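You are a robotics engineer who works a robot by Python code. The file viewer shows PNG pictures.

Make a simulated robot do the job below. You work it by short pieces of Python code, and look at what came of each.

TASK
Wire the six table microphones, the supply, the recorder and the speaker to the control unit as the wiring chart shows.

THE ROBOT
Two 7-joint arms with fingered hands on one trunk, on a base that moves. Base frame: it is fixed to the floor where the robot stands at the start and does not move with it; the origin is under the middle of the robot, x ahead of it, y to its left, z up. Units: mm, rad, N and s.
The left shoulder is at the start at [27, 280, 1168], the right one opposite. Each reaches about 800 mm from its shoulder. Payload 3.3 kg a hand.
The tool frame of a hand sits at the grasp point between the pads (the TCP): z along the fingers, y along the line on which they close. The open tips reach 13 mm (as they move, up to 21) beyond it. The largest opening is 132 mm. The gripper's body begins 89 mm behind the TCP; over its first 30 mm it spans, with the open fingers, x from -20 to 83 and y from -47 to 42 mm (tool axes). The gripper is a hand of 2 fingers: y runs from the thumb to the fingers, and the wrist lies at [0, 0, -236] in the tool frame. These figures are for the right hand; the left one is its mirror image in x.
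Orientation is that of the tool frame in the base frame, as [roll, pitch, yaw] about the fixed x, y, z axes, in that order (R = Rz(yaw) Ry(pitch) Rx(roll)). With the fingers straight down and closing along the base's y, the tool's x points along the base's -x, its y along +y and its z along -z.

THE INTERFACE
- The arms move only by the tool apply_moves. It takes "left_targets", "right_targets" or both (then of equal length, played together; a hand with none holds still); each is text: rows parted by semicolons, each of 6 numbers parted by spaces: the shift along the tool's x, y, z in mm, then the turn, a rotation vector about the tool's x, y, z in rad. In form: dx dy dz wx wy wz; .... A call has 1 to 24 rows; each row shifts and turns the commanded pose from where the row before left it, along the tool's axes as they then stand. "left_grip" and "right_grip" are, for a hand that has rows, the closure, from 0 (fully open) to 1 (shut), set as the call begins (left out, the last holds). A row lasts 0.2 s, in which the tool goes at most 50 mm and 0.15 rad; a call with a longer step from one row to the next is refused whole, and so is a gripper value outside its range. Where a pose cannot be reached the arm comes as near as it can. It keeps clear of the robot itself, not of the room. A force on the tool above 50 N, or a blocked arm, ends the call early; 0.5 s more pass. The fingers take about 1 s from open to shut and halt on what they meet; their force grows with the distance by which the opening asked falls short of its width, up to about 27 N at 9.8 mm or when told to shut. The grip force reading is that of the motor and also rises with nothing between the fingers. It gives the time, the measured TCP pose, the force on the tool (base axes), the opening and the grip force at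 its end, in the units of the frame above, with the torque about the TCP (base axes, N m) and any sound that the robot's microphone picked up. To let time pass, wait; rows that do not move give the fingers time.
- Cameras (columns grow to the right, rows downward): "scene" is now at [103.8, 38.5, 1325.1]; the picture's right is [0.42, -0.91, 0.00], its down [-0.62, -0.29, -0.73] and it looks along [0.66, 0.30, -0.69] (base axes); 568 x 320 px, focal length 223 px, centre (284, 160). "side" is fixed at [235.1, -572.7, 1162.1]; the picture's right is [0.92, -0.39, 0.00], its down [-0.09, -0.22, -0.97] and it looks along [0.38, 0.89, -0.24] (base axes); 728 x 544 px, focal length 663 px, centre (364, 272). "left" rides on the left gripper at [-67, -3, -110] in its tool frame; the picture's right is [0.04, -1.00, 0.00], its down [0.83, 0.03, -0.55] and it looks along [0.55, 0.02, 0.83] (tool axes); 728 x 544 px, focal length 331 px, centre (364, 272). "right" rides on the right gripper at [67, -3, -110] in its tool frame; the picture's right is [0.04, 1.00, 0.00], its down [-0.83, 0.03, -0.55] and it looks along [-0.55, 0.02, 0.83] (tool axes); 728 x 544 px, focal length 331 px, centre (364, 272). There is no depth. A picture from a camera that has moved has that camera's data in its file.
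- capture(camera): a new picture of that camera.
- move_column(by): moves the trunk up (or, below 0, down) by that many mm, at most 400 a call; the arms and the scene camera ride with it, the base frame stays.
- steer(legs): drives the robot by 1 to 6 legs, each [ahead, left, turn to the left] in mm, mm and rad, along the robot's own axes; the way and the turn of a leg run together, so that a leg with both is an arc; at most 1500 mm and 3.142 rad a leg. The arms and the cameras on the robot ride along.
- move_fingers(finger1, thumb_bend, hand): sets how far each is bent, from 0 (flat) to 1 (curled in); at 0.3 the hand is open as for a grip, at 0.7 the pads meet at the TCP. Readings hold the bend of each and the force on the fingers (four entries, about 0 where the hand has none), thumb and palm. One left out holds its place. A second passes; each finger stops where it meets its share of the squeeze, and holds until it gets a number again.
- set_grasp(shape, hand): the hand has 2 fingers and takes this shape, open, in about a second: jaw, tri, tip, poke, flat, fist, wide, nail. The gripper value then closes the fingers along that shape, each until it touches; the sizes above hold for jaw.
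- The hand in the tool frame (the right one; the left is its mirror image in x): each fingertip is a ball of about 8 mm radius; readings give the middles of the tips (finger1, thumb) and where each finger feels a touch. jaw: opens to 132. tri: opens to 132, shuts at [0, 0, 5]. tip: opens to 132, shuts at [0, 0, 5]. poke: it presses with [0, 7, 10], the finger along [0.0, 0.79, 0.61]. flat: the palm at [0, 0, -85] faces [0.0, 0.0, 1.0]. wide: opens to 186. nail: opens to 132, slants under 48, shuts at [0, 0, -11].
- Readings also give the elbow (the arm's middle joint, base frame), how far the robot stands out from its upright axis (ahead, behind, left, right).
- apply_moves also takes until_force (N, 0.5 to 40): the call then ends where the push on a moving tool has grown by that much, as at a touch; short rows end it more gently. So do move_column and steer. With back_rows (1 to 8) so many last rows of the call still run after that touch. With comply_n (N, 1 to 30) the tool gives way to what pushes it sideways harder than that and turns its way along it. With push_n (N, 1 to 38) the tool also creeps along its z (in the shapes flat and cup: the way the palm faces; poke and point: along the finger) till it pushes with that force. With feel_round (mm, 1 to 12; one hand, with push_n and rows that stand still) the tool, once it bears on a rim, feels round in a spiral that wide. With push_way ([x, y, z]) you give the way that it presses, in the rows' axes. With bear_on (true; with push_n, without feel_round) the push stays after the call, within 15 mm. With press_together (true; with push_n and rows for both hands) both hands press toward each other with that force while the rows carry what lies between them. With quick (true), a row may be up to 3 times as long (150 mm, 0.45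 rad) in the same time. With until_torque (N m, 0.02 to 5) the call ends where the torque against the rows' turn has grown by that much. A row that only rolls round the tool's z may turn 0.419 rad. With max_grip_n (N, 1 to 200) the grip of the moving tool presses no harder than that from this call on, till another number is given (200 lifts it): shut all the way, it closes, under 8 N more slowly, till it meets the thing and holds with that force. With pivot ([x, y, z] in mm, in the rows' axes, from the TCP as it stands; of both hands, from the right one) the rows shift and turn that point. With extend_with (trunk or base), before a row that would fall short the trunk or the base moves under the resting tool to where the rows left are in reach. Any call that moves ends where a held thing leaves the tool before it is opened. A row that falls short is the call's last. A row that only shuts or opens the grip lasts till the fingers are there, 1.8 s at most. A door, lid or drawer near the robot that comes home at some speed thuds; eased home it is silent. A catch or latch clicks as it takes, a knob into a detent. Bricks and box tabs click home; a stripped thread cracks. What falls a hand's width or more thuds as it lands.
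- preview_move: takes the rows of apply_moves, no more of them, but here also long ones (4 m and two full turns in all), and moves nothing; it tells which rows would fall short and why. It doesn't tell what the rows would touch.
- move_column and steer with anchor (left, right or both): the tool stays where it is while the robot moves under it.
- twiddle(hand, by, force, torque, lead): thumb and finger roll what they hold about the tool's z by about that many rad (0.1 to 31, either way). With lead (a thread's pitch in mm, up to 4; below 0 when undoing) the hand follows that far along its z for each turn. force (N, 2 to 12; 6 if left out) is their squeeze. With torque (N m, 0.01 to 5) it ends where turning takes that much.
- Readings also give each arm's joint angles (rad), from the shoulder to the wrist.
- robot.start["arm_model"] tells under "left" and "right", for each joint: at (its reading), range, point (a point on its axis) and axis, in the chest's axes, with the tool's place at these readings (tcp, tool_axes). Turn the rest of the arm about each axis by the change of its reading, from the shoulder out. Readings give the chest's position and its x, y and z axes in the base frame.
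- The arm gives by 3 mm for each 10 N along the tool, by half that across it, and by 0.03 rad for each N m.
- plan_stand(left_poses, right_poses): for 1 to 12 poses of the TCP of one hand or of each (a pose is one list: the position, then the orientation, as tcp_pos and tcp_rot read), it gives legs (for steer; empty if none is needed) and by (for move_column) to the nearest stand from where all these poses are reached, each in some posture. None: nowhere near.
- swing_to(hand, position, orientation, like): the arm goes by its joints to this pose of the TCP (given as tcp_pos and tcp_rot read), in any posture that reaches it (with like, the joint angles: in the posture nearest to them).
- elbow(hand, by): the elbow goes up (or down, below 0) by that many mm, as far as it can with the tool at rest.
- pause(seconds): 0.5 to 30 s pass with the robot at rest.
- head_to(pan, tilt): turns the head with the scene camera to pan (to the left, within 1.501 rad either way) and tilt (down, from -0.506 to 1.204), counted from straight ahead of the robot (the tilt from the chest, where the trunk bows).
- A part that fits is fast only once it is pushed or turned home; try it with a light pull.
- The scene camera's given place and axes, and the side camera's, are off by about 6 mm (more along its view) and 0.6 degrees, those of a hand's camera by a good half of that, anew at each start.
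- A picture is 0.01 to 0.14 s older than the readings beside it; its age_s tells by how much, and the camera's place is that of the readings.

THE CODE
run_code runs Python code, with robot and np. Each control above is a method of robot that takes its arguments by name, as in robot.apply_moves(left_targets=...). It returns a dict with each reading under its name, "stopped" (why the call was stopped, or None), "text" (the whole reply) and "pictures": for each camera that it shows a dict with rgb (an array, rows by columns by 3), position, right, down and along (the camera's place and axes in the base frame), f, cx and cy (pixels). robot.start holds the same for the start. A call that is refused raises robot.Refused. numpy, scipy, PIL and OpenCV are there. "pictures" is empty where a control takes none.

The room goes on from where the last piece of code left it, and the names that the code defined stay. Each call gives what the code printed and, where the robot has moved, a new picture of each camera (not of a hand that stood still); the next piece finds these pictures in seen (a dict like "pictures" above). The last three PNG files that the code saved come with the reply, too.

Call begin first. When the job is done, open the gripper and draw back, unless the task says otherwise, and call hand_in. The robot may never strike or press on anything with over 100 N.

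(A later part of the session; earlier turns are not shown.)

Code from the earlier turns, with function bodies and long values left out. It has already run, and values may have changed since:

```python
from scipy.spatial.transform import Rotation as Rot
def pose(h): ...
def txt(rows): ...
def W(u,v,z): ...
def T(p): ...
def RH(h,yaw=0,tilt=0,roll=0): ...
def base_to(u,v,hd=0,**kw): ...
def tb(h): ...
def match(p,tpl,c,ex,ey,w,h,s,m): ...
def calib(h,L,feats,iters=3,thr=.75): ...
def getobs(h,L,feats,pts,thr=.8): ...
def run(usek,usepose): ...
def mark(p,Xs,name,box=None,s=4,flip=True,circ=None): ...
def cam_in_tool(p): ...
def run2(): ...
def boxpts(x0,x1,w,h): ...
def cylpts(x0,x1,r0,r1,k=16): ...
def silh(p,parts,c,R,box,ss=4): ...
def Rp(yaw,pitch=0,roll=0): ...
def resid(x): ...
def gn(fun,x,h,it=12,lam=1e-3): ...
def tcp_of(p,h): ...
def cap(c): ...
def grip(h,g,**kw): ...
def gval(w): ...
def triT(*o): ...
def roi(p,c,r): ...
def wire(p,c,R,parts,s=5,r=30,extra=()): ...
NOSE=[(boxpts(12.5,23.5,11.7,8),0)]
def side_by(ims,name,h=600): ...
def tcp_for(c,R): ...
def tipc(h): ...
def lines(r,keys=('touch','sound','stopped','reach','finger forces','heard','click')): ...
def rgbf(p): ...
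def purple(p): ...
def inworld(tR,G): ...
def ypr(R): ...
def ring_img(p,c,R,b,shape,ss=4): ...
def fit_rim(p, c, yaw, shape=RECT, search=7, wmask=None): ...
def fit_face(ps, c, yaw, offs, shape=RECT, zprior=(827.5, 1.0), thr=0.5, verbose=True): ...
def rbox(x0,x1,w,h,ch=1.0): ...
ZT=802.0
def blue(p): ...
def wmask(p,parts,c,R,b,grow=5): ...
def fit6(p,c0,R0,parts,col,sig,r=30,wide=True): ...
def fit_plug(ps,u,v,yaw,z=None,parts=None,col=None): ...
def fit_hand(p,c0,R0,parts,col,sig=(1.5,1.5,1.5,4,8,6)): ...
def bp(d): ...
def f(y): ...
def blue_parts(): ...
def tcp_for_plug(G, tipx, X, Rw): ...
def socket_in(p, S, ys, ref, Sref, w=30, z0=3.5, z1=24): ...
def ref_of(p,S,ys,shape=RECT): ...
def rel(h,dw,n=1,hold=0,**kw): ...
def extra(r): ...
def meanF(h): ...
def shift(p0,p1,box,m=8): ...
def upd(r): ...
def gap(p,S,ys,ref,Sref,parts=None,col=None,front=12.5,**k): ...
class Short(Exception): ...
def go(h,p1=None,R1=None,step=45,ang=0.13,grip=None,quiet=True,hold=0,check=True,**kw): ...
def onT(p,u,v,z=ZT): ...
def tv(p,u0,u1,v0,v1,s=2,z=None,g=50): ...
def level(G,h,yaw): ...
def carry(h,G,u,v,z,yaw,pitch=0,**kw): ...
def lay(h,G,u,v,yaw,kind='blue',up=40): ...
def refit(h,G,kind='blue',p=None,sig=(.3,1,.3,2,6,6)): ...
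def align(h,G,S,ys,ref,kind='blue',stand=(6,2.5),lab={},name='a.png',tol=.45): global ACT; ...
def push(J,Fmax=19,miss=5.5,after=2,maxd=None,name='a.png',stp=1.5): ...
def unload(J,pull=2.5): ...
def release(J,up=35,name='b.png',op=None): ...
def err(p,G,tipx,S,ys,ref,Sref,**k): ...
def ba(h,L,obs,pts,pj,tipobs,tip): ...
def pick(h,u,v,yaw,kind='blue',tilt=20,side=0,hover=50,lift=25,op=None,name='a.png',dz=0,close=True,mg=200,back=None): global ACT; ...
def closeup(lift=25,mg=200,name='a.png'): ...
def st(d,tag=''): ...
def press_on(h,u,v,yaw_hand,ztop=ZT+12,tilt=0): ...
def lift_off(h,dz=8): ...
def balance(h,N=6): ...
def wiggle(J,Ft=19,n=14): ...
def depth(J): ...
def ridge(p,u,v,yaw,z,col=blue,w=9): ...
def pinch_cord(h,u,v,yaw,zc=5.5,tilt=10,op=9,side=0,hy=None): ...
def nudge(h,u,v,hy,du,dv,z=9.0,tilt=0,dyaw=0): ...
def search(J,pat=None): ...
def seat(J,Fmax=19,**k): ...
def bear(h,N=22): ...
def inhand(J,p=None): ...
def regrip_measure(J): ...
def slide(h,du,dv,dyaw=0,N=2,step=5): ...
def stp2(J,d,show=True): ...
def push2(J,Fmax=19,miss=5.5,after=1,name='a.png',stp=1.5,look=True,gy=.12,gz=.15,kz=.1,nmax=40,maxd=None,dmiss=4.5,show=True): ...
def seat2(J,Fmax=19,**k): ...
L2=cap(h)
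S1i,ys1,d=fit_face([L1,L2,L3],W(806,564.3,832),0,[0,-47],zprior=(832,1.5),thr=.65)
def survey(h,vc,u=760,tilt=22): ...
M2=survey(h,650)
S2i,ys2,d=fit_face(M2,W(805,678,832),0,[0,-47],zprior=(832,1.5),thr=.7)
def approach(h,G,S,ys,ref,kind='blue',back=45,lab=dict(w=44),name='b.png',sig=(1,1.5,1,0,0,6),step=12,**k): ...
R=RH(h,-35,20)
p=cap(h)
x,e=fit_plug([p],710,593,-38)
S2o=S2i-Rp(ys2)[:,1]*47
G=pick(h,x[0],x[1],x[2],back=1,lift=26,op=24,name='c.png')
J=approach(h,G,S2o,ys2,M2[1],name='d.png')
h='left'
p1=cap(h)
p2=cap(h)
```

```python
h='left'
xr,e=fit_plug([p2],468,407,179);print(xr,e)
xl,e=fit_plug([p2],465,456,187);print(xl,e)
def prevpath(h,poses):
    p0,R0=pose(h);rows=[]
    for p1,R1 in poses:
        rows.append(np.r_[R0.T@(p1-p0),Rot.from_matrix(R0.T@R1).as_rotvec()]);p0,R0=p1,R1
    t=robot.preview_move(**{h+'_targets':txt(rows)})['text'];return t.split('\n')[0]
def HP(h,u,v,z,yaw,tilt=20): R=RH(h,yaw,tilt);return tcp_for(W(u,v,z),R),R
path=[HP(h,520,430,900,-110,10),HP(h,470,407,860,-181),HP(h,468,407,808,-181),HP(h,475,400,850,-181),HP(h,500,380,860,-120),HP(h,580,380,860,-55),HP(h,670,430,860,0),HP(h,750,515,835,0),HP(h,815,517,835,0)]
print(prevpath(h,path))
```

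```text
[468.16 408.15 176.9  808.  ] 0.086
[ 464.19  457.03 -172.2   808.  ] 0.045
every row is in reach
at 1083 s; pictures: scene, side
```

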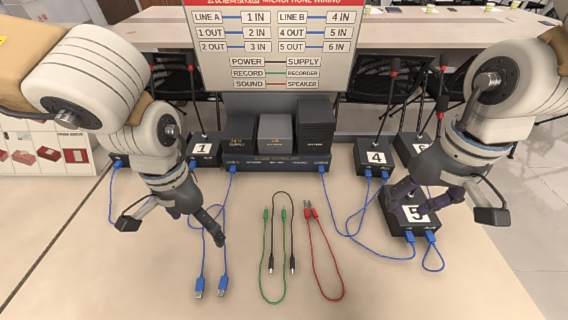

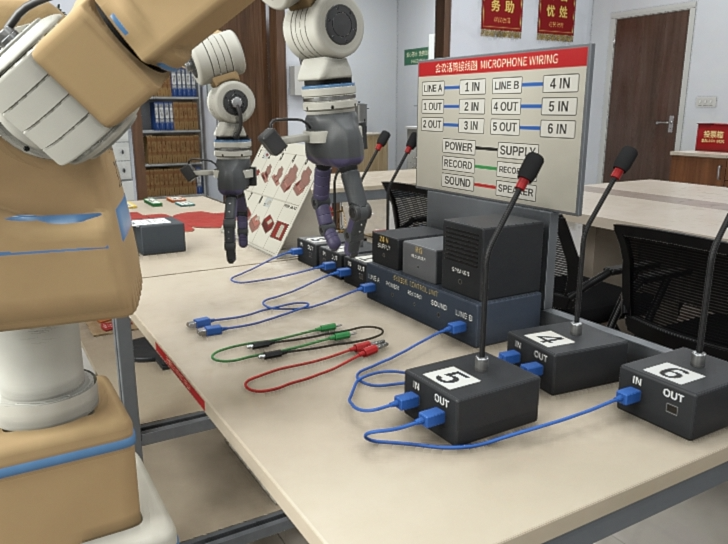

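```python
h='left'
go(h,*path[0],step=30,grip=gval(26))
go(h,*HP(h,470,408,880,-183),step=30)
G=pick(h,468.2,408.1,-183,back=1,lift=26,op=25)
tb(h)
```

```text
fit1 [466.19 409.64 176.6  808.  ] 0.029
fit2 [466.65 409.19 176.8  808.  ] 0.029
down: tip z 810.8 True [[-5.1, 19.5, 13.7], [-5.6, -23.1, 13.8]]
fit3 [466.48 409.54 176.7  808.05] 0.029 tips-plug [-2.3 -0.1  2.5]
held [ 1.3 -0.4  8.1] (array([0. , 0.2, 0. , 0. , 0. , 1.1]), 0.033) ypr [177.8   0.   -0. ] open 14.0 gf 12.9
left T [469.7 409.3 841.5] F [-0.3  0.2  0.1] J [1.899, 0.129, -2.155, 1.848, -0.958, 0.489, -1.522]
at 1096 s; pictures: scene, left, side, a.png
```

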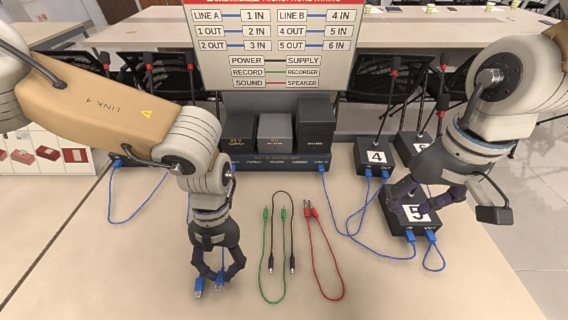

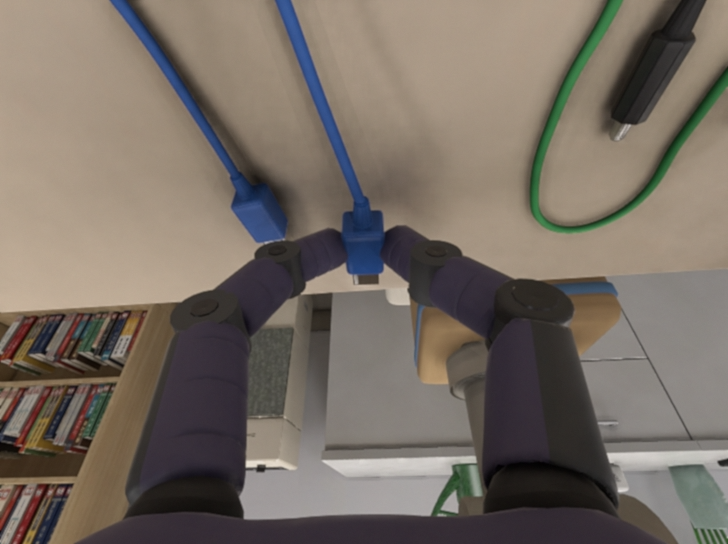

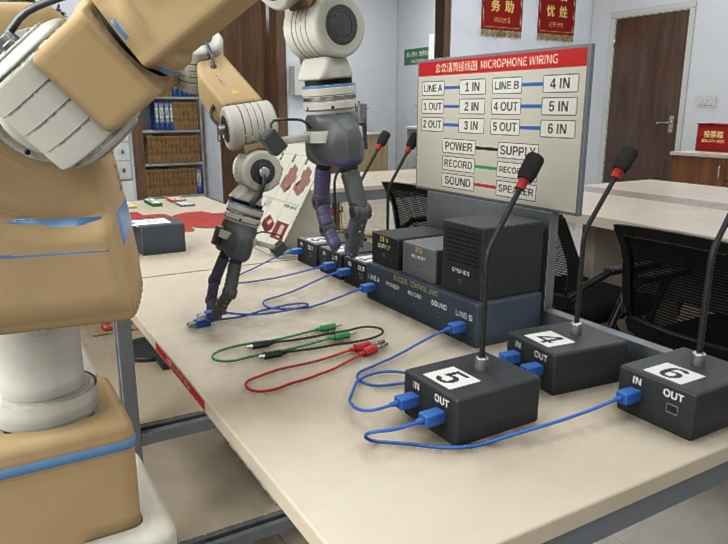

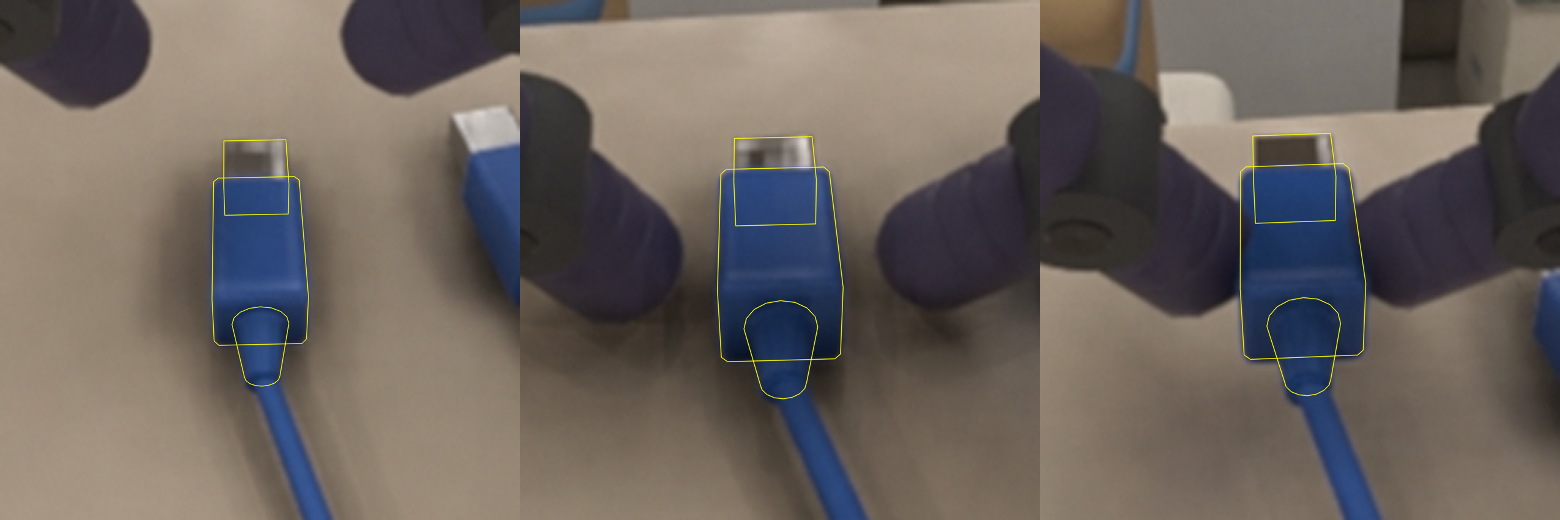

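```python
h='left'
for (u,v,z,y) in [(480,395,860,-170),(510,360,875,-135),(585,345,880,-90),(660,380,875,-45),(705,450,862,-12),(725,505,845,0)]:
    carry(h,G,u,v,z,y,step=18,ang=.12)
    print(u,v,T(meanF(h)).round(1))
upd(robot.pause(seconds=.5))
G2,p=refit(h,G,sig=(1,1.5,1,0,0,6));print(G2[2:])
c3,R3,xx,e=fit6(p,*inworld(p['tcp'],G2),blue_parts(),blue,[1,1.5,1,6,8,6],wide=False);print(xx,e,ypr(R3))
side_by([wire(p,*inworld(p['tcp'],G2),blue_parts()+NOSE,r=40)],'a.png',500)
```

```text
480 395 [-0.3  0.   0.5]
510 360 [ 0.2  0.1 -0.4]
585 345 [-0.1  0.6 -0.5]
660 380 [-0.4  0.1  0.3]
705 450 [ 0.2 -0.7  0. ]
725 505 [-0.2  0.2 -0.3]
(array([ 0.8, -0.2, -0.9,  0. ,  0. , -0.4]), 0.02)
[ 0.1 -0.  -0.1 -0.7  0.1 -0.1] 0.019 [-0.5  0.1 -1. ]
at 1106 s; pictures: scene, left, side, a.png
```

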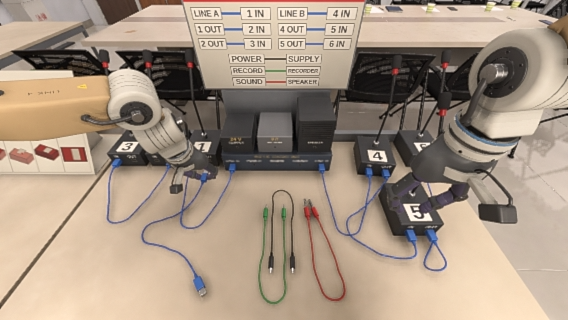

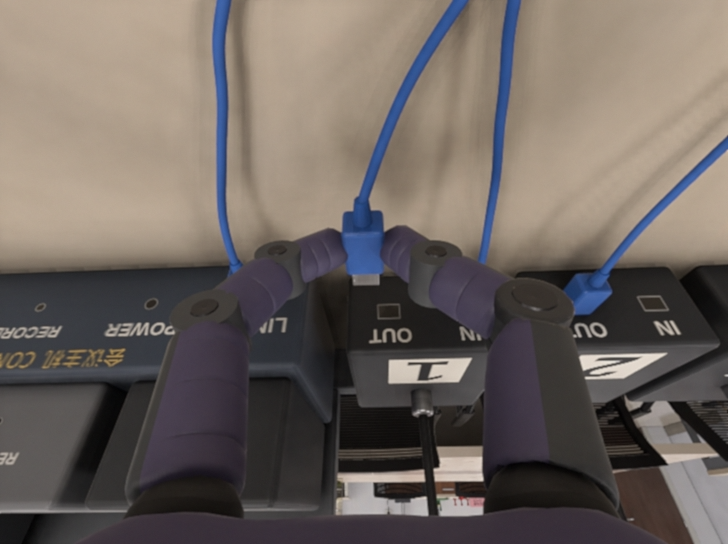

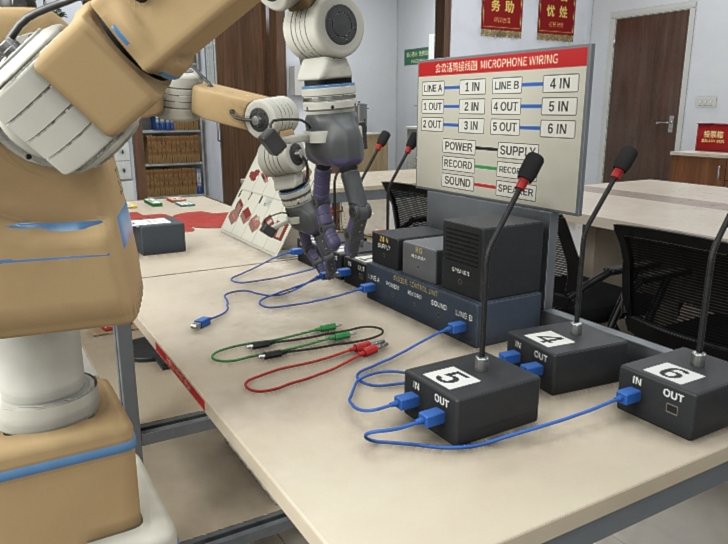

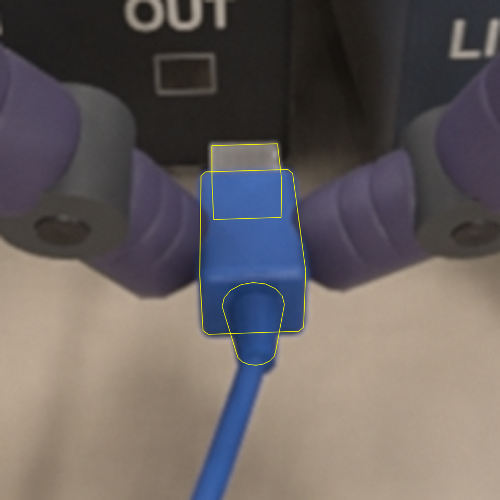

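```python
h='left';G=G2
S1o0=S1i-Rp(ys1)[:,1]*47
carry(h,G,757,T(S1o0)[1],834,ys1,step=12,hold=3)
p_=cap(h)
S1o,_,d=fit_face([p,p_],S1o0+W(1,0,0),ys1,[0],zprior=(833.2,.6),thr=.7)
J=approach(h,G,S1o,ys1,L2,name='d.png')
print(seat2(J,nmax=30,maxd=24))
```

```text
face [8.070e+02 5.163e+02 8.332e+02 7.000e-01] n [0.96] chi 0.0 last d [0. 0. 0.]
refit (array([-0.8,  0.1,  0.7,  0. ,  0. ,  0.4]), 0.027)
align [-6.6 -0.5  0.7] 0.97
align [-5.4  0.4 -0.2] 0.98
align [-5.4  0.4 -0.2] 0.98
align [-3.1 -0.7  0.3] 0.96
align [-2.1  0.2 -0.6] 0.96
align [-1.4  0.1 -0.2] 0.96
[-1.5 -0.1 -0.6] F[-0.1 -0.1  0.1]
[-1.   2.  -0.4] F[-0.3  0.  -0.1]
[ 0.3  1.  -0.3] F[ 0.2 -0.4  0.1] yaw -0.4 off [-22.4   0.1  -0.1]
[ 2.7  0.4 -1.5] F[-0.2  0.3  0. ] yaw -0.6 off [-21.3  -0.1  -0.5]
[ 3.7  0.1 -1. ] F[-0.1  0.1 -0.2] yaw -0.4 off [-22.2  -0.2   0.9]
[ 5.1  0.  -0.9] F[-0.9  0.4 -0.3] yaw -0.2 off [-18.5   0.1   0.2]
[ 5.4 -0.4 -0.6] F[-1.5  1.5 -0.7] yaw 1.0 off [-19.3  -0.9   1.2]
[ 6.   0.2 -0.7] F[-4.   0.2 -0.1] yaw 0.1 off [-18.1  -0.6   0.3]
[ 7.6  1.2 -0.8] F[-7.2  0.1  0.5] yaw 0.4 off [-17.5  -0.4   0.4]
[ 8.1  1.3 -0.6] F[-9.6  0.2  0.5] yaw 0.9 off [-17.7  -0.4   1. ]
[ 9.5  0.8 -1.8] F[-8.8 -0.2  0.5] yaw 0.4 off [-14.5  -0.4  -1. ]
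[10.   0.1 -2.8] F[-9.6 -0.3 -0.4] yaw 0.2 off [-14.6  -0.3  -0.7]
[10.4 -0.  -3. ] F[-13.6   0.8  -0. ] yaw 0.5 off [-14.3  -0.3  -1. ]
[10.5  0.1 -2.8] F[-14.2   0.1  -1.2] yaw 0.4 off [-14.5  -0.2  -0.7]
[11.7  1.4 -1.1] F[-16.7   0.6   0.6] yaw 0.7 off [-14.1  -0.3  -1.1]
[12.   1.5 -1.3] F[-19.2   0.7   0.7] yaw 0.7 off [-13.6  -0.3  -1.5]
end: force snap False
   HEARD snap t 1127.3
wiggle [[-12, 0, 0]]
unload [[-12, 0, 0], [-2, -1, 0], [0, -1, 0], [3, 0, 0]]
gap (np.float64(-0.4), array([ 0.4,  0. ,  0. ,  0. ,  0. , -0.6]), 0.85, 0.076)
(True, 'force')
at 1134 s; pictures: scene, left, side, d.png, a.png, b.png
```

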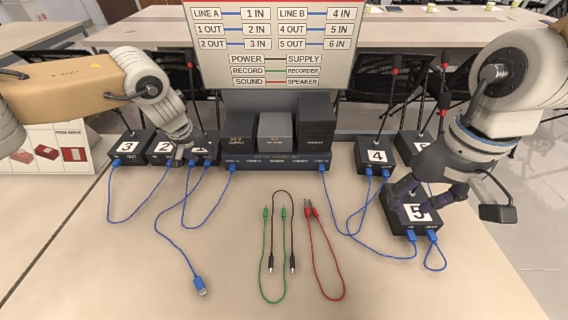

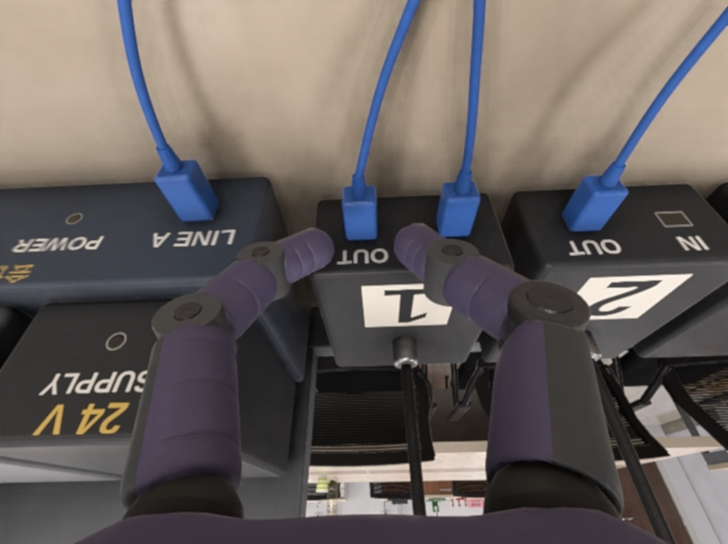

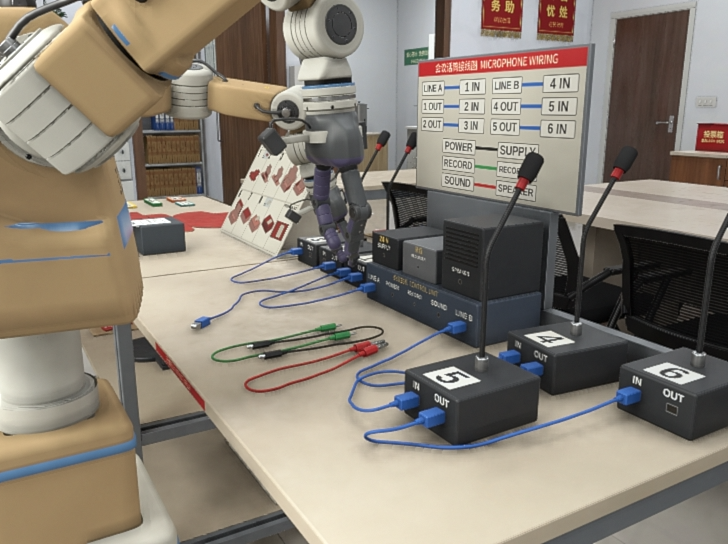

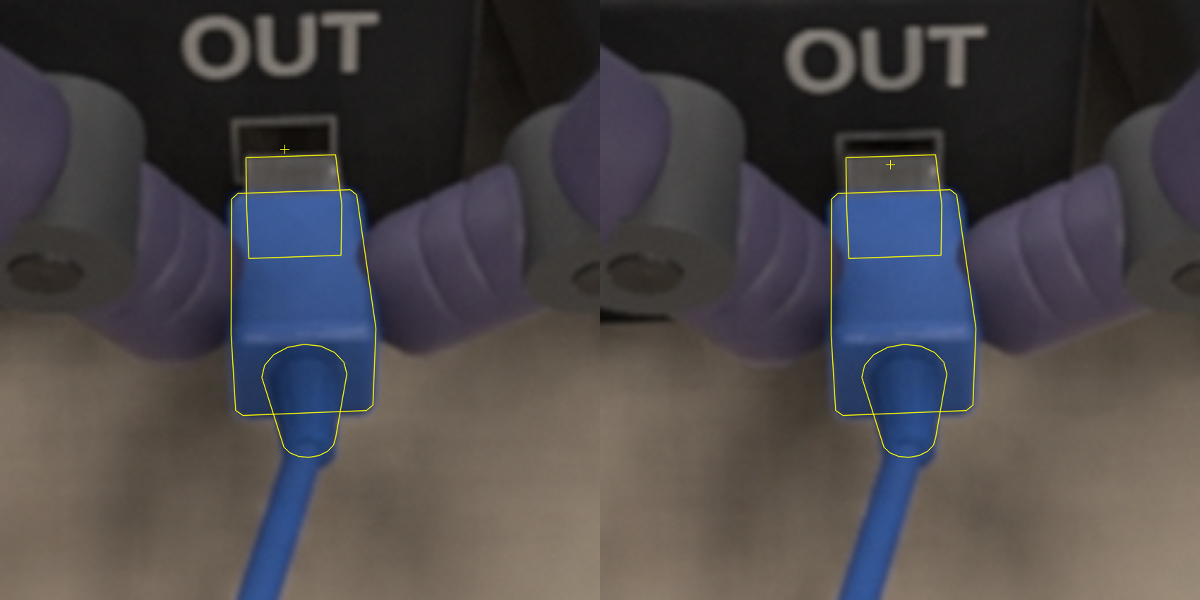

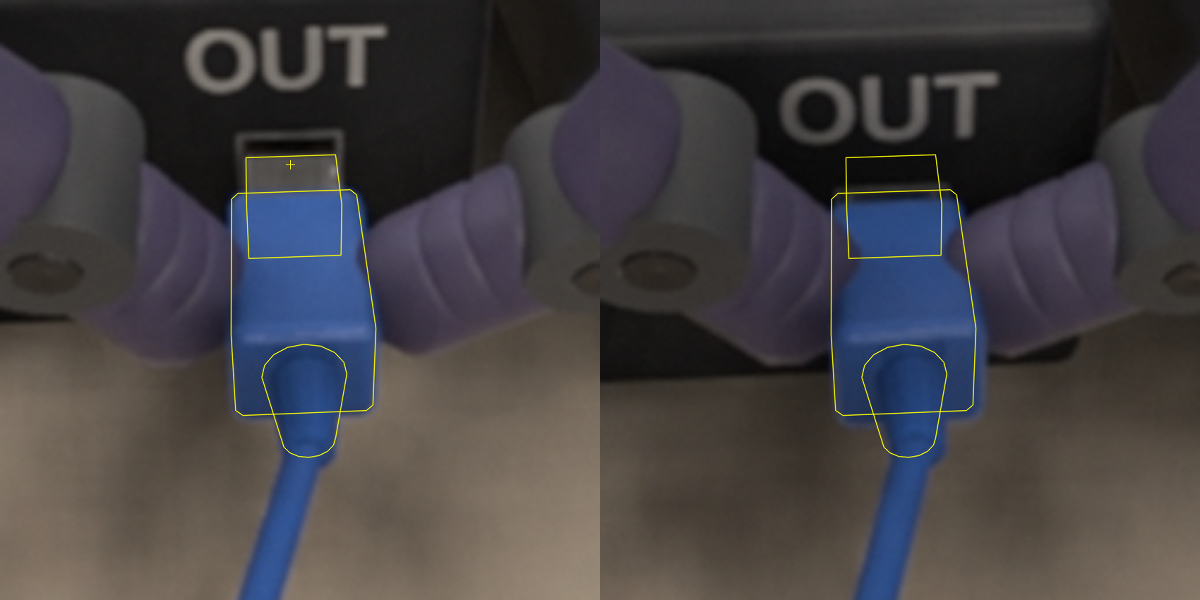

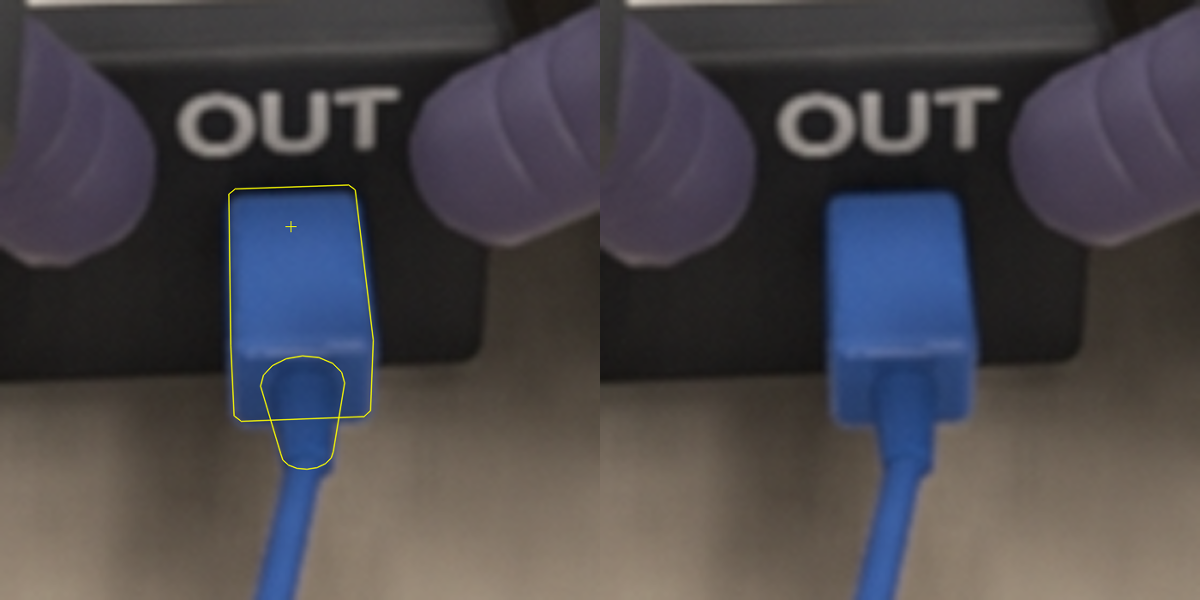

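```python
h='left'
go(h,pose(h)[0]+W(-50,10,40),None,step=25)
go(h,*HP(h,640,560,920,-30,8),step=35,grip=gval(100),hold=3)
p1=cap(h)
base_to(190,430)
go(h,*HP(h,540,520,900,-100,10),step=35,grip=gval(26))
go(h,*HP(h,470,458,870,-160,20),step=35,hold=4)
p=cap(h);x,e=fit_plug([p],465,455,-160);print(x,e)
side_by([tv(p1,540,800,430,700,3,ZT+4,50),wire(p,W(x[0],x[1],ZT+6),Rp(x[2]),blue_parts()+NOSE,r=50)],'a.png',700)
for yy in (-255,-265,-275,-285):
    path=[HP(h,465,455,810,-160),HP(h,465,480,850,-170),HP(h,460,590,860,-205),HP(h,480,680,860,-235),HP(h,530,750,850,yy),HP(h,530,750,808,yy)]
    print(yy,prevpath(h,path))
```

```text
base [190.8 428.4] -0.02 None
[ 463.89  459.56 -141.8   808.  ] 0.055
-255 every row is in reach
-265 left hand would fall short: row 5, 6 (row 5: joint 3, 7 at its end (1 is at the shoulder); short by 5.0 mm and 0.035 rad; the last pose is in reach with the trunk moved by 50.0 mm; with extend_with the robot looks for a place from which the rows are in reach)
-275 left hand would fall short: row 5, 6 (row 5: joint 3, 7 at its end (1 is at the shoulder); short by 18.0 mm and 0.14 rad; another posture of the arm reaches the last pose; with extend_with the robot looks for a place from which the rows are in reach)
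-285 left hand would fall short: row 5, 6 (row 5: joint 3, 7 at its end (1 is at the shoulder); short by 26.0 mm and 0.244 rad; another posture of the arm reaches the last pose; with extend_with the robot looks for a place from which the rows are in reach)
at 1144 s; pictures: scene, right, left, side, a.png
```

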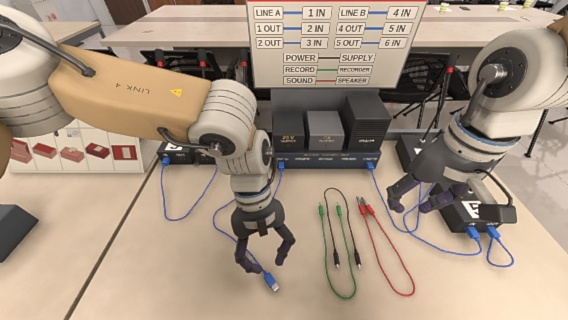

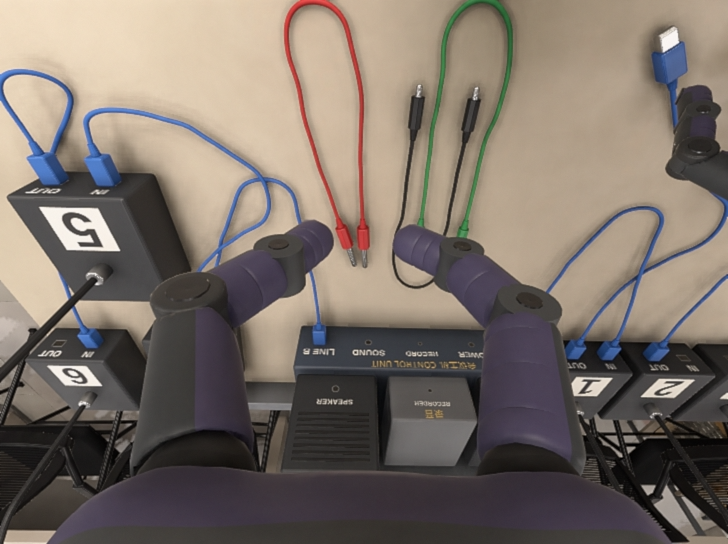

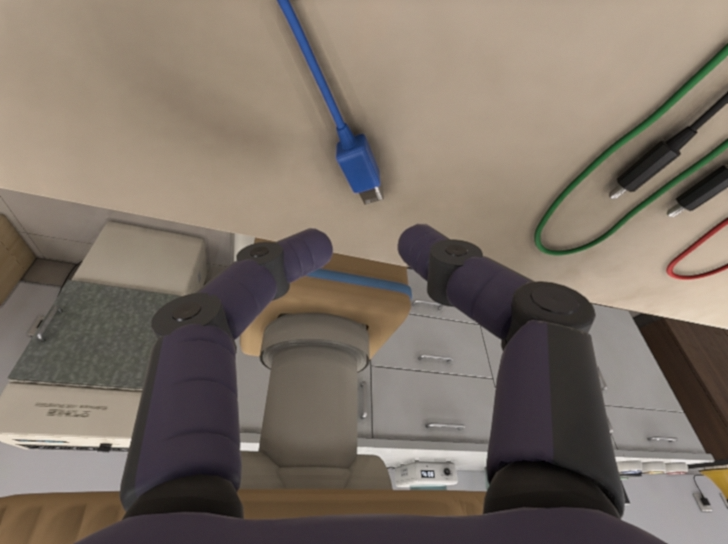

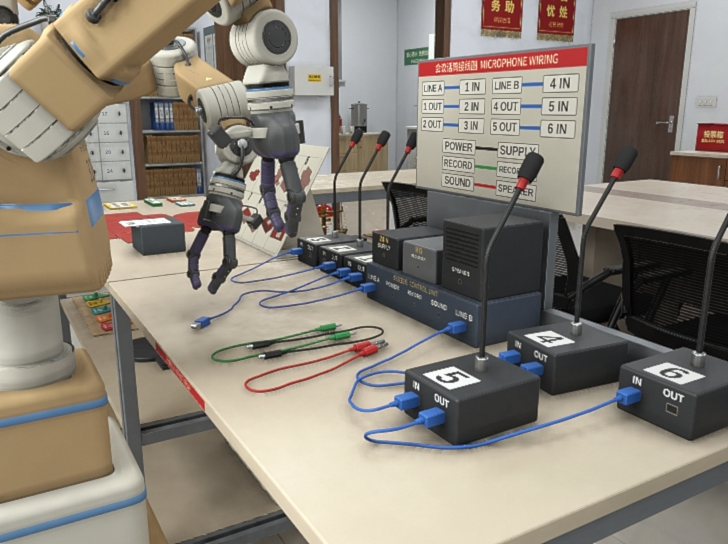

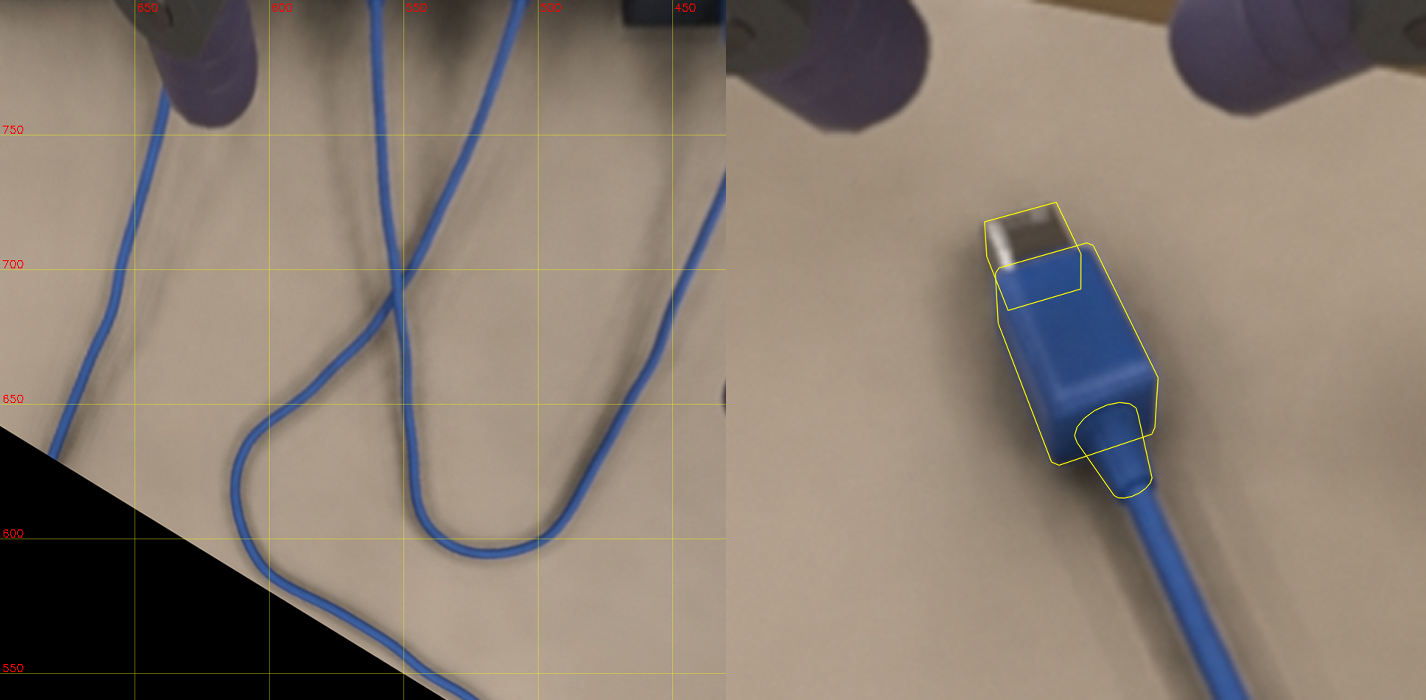

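```python
h='left'
G=pick(h,x[0],x[1],x[2],back=1,lift=30,op=26)
for (u,v,z,y) in [(480,480,890,-125),(530,540,930,-80),(600,620,935,-35),(670,670,890,-5),(725,679,850,0)]:
    carry(h,G,u,v,z,y,step=18,ang=.12)
    print(u,v,T(meanF(h)).round(1))
upd(robot.pause(seconds=.5))
G2,p=refit(h,G,sig=(1,1.5,1,0,0,6));print(G2[2:])
c3,R3,xx,e=fit6(p,*inworld(p['tcp'],G2),blue_parts(),blue,[1,1.5,1,6,8,6],wide=False);print(xx,e,ypr(R3))
side_by([wire(p,*inworld(p['tcp'],G2),blue_parts()+NOSE,r=40)],'b.png',500)
```

```text
fit1 [ 462.09  458.34 -141.1   808.  ] 0.024
fit2 [ 462.63  458.19 -141.3   808.  ] 0.024
down: tip z 809.7 True [[-5.5, 19.9, 14.2], None]
fit3 [ 463.8   458.7  -141.1   808.07] 0.027 tips-plug [-1.6  0.1  2.5]
held [0.7 0.1 7.9] (array([ 0. , -0.3,  0. ,  0. ,  0. ,  0.4]), 0.031) ypr [-1.407e+02  0.000e+00  1.000e-01] open 12.8 gf 12.6
480 480 [ 1.  -1.  -1.2]
530 540 [ 0.4 -0.1  0.1]
600 620 [-0.2  0.   1.3]
670 670 [-0.3  0.3  0. ]
725 679 [-0.3  0.   0.1]
(array([ 1.3, -0.1, -0.8,  0. ,  0. ,  0.5]), 0.024)
[ 0.  -0.   0.  -0.7  0.4 -0.2] 0.023 [ 0.4 -0.4 -0.8]
at 1162 s; pictures: scene, left, side, a.png, b.png
```

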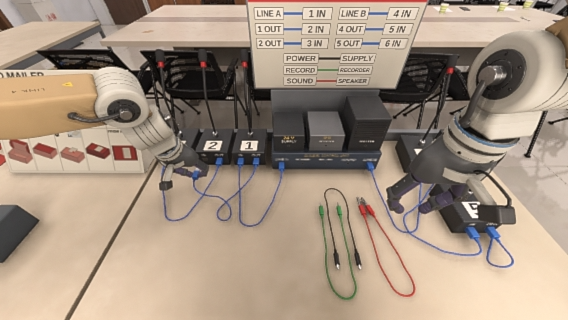

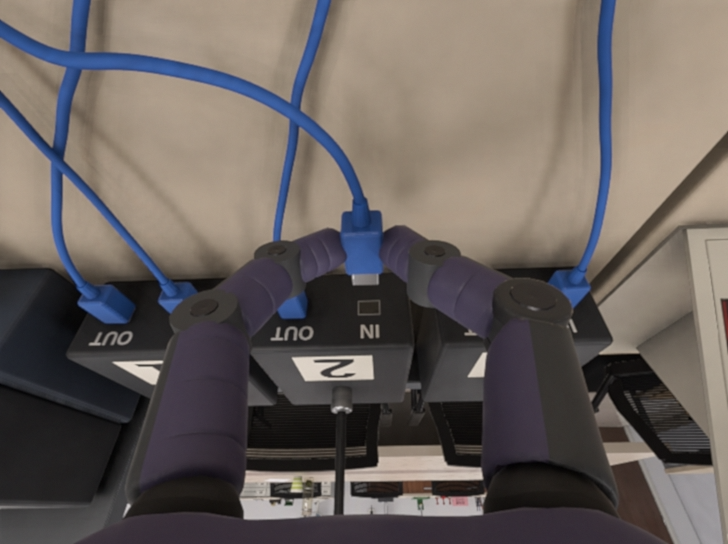

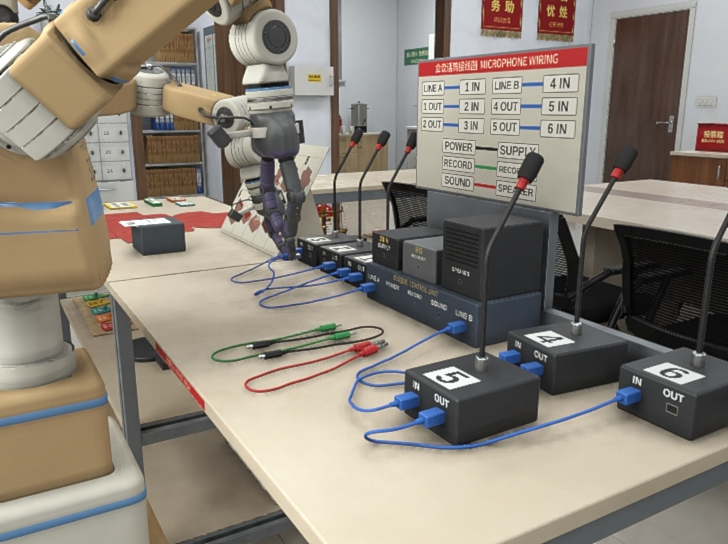

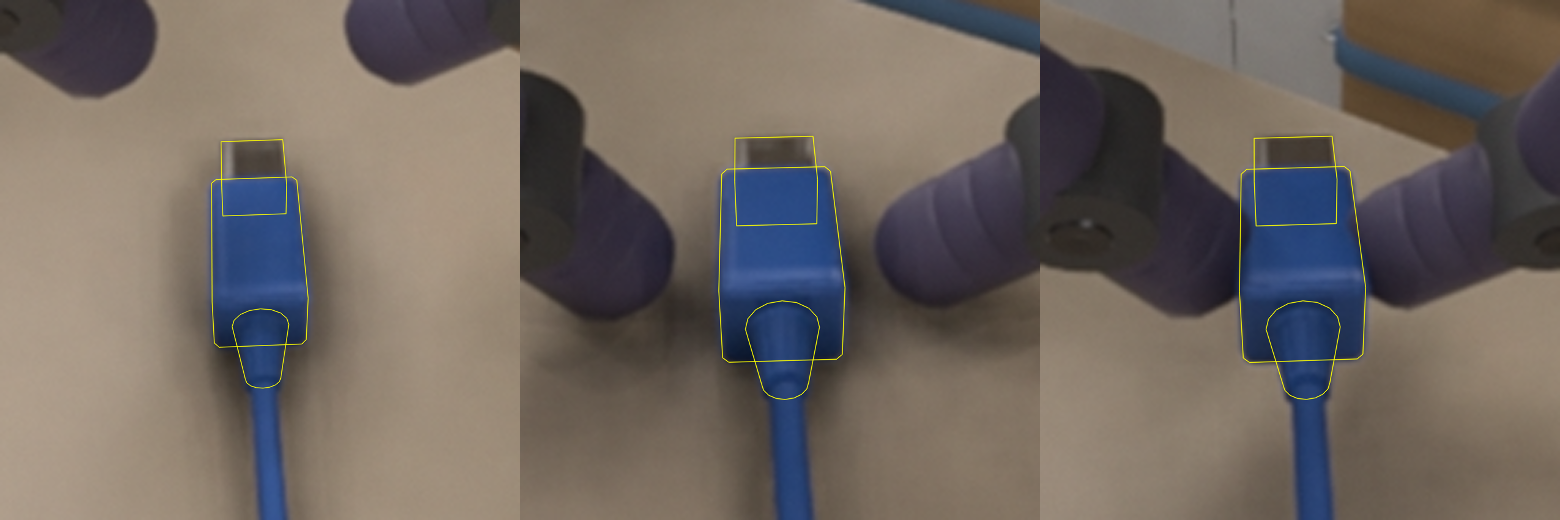

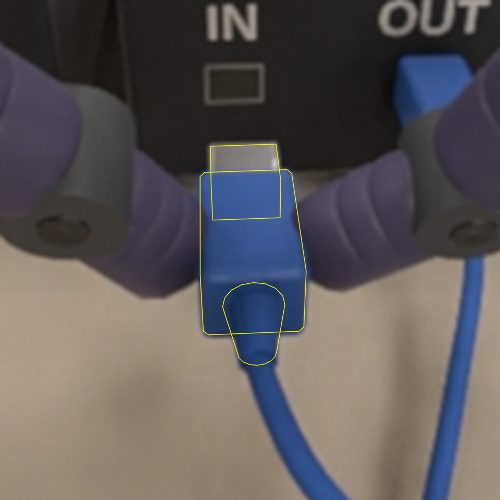

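```python
h='left';G=G2
carry(h,G,755,T(S2i)[1],834,ys2,step=12,hold=3)
p_=cap(h)
S2i_,_,d=fit_face([p,p_],S2i+W(1,0,0),ys2,[0],zprior=(833.0,.6),thr=.7)
J=approach(h,G,S2i_,ys2,M2[2],name='d.png')
print(seat2(J,nmax=30,maxd=24,kz=.13))
```

```text
face [8.048e+02 6.792e+02 8.330e+02 7.000e-01] n [0.96, 0.96] chi 0.32 last d [-0.  -0.5 -0.1]
refit (array([-0.8,  0.1,  0.8,  0. ,  0. ,  0.3]), 0.028)
align [-7.4  0.1  1.4] 0.97
align [-6.3  0.1  0. ] 0.97
align [-6.3  0.1  0. ] 0.97
align [-2.3 -0.8 -0.7] 0.92
align [-2.1  0.1 -0.1] 0.93
[0.6 0.8 0. ] F[-0.1 -0.1  0.1] yaw 0.1 off [-26.   -0.1  -0.9]
[ 0.   1.7 -0.1] F[ 0.5 -0.2 -0.2]
[ 1.8  1.1 -0.3] F[ 0.3 -0.2 -0.1] yaw 0.4 off [-21.6   0.3  -1. ]
[ 3.9  1.3 -0.4] F[ 0.2 -0.1 -0.2] yaw 0.3 off [-21.4   0.3  -0.7]
[ 6.   0.4 -0.4] F[ 0.   0.1 -0.1] yaw 0.6 off [-19.1   0.2  -1.3]
[7.8 1.7 0.6] F[-1.4 -1.  -0.5] yaw 0.1 off [-17.9   0.3  -1.2]
[ 8.2  1.2 -0. ] F[-0.6 -0.1 -0.7] yaw 0.9 off [-17.8  -0.3  -0.8]
[ 8.9  0.3 -0.2] F[-2.7  0.5 -0.6] yaw 1.7 off [-16.7  -0.9  -0.6]
[8.7 0.5 1. ] F[-5.7  0.1 -0.8] yaw 1.7 off [-15.1  -0.8  -1.3]
[11.6  0.1 -1.8] F[-5.9 -0.3  0.1] yaw 1.4 off [-13.9  -0.6  -2. ]
[12.   0.6  0.4] F[-6.5  0.1 -0.8] yaw 1.5 off [-14.1  -0.6  -1.3]
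[12.3  0.7  0.2] F[-9.6 -0.7 -1.4] yaw 1.2 off [-13.2  -0.5  -1.7]
[12.3  0.8 -0.1] F[-10.1  -1.1  -0.1] yaw 1.3 off [-13.   -0.5  -2. ]
[13.3  0.9 -2.1] F[-12.6  -1.4   0.4] yaw 0.9 off [-12.6  -0.3  -2.3]
[13.6  1.  -2.3] F[-13.1  -2.2   0.3] yaw 0.7 off [-12.3  -0.2  -2.5]
[15.2  1.1 -2. ] F[-13.3  -1.6   0.5] yaw 0.7 off [-11.9  -0.2  -2.5]
[17.8  1.  -2.2] F[-10.3  -1.   -0.3] yaw 0.7 off [-7.6 -0.3 -3.6]
   HEARD snap t 1184.9
[18.7  0.2 -2.4] F[-8.4 -0.3  0.1] yaw 0.8 off [-6.9 -0.4 -3.1]
[19.   0.1 -2.6] F[-10.2   0.8   0.5]
end: snap snap True
unload [[-10, 1, 0], [-6, -1, -2], [-2, 0, -1], [0, -1, 0], [3, -1, 0]]
gap (np.float64(-1.3), array([ 1.3,  0.3,  0. ,  0. ,  0. , -0.8]), 0.75, 0.064)
(True, 'snap')
at 1193 s; pictures: scene, left, side, d.png, a.png, b.png
```

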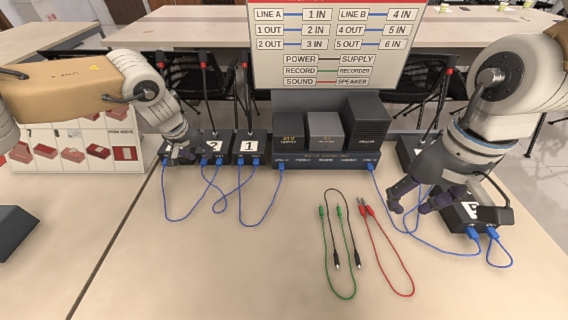

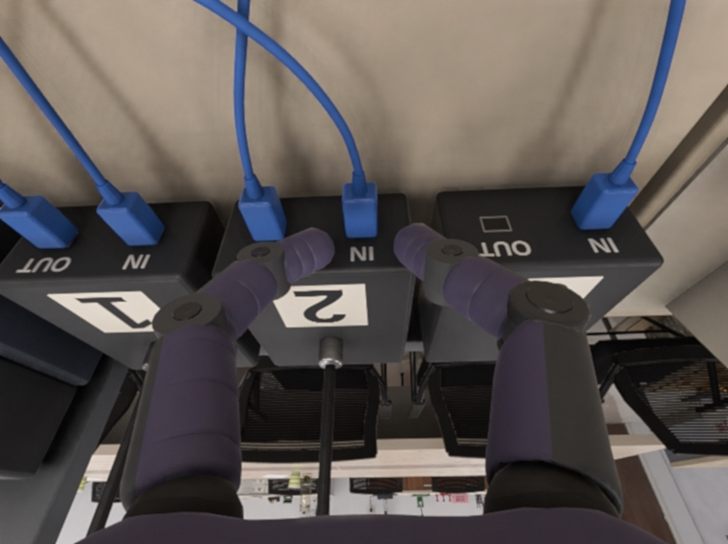

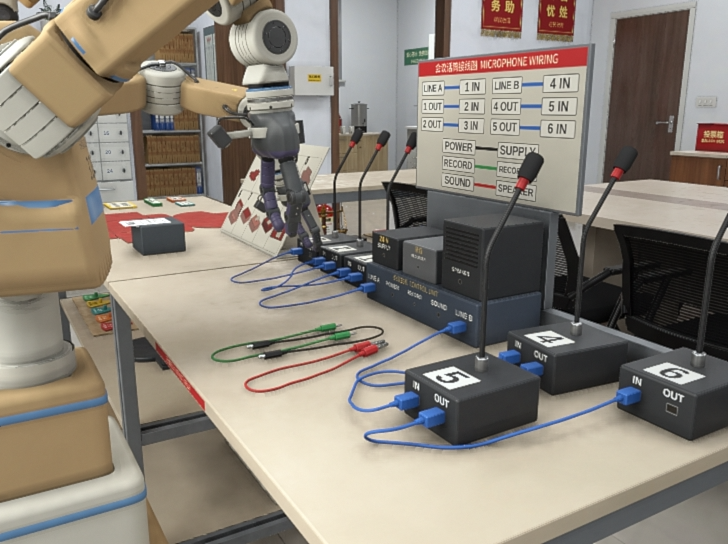

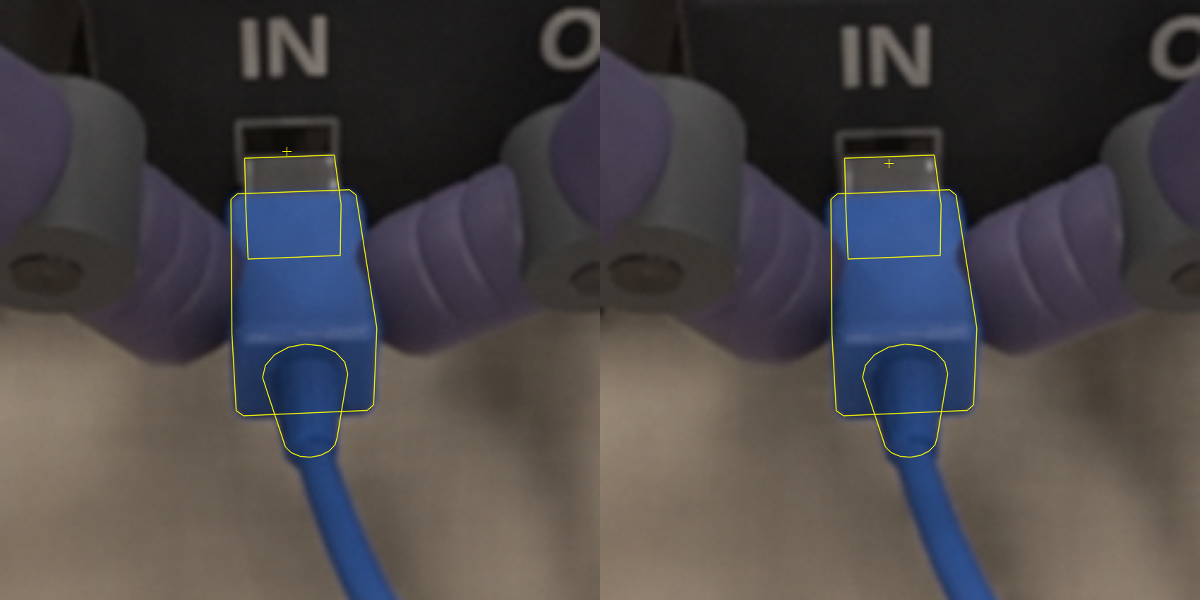

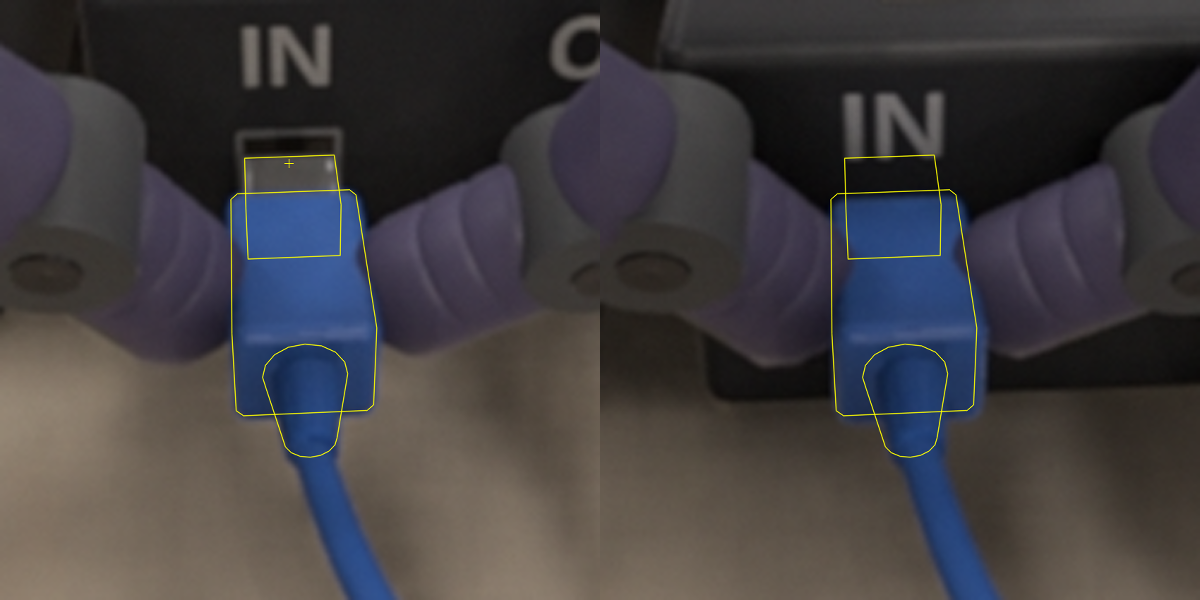

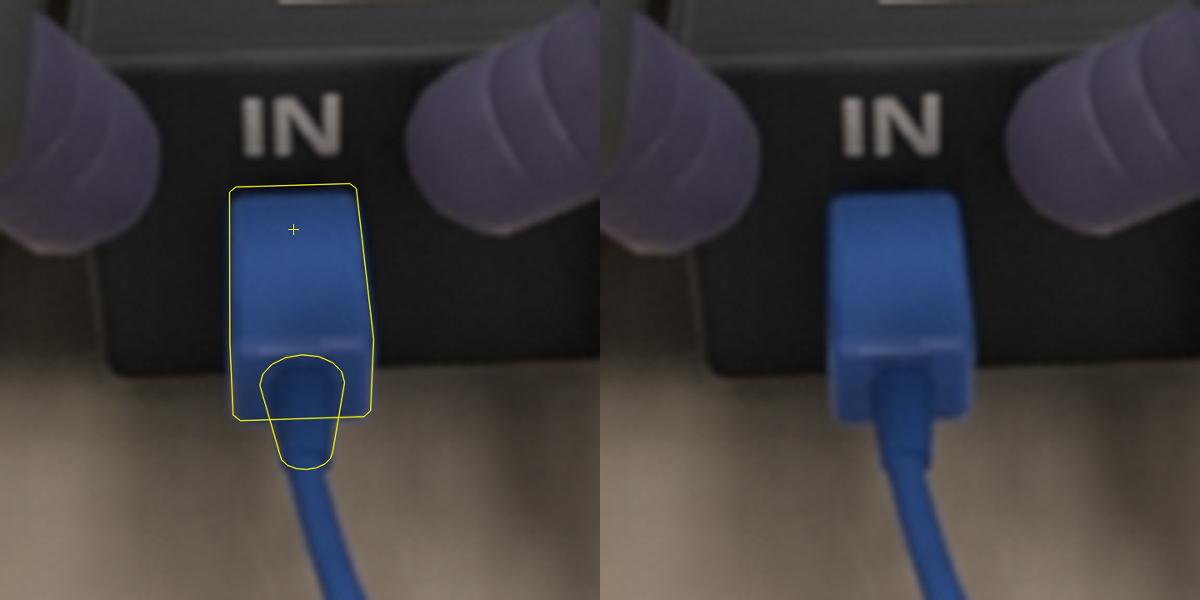

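```python
h='left'
go(h,pose(h)[0]+W(-60,10,50),None,step=25)
go(h,*HP(h,560,700,1000,0,10),step=40)
base_to(195,480)
h='right';ACT=h
go(h,*HP(h,660,300,880,0,5),step=35,grip=gval(110),hold=4);g1=cap(h)
go(h,*HP(h,635,300,850,0,20),step=35,hold=4);g2=cap(h)
go(h,*HP(h,675,215,880,0,5),step=35,hold=4);r1=cap(h)
go(h,*HP(h,540,280,880,0,5),step=35,hold=4);k1=cap(h)
side_by([tv(g1,590,720,240,360,6,ZT+5,10),tv(r1,600,700,170,260,7.8,ZT+6,10)],'a.png',780)
side_by([tv(k1,460,570,230,340,7,ZT+5,10)],'b.png',770)
```

```text
base [199.6 481.3] 0.26 None
at 1204 s; pictures: scene, right, left, side, a.png, b.png
```

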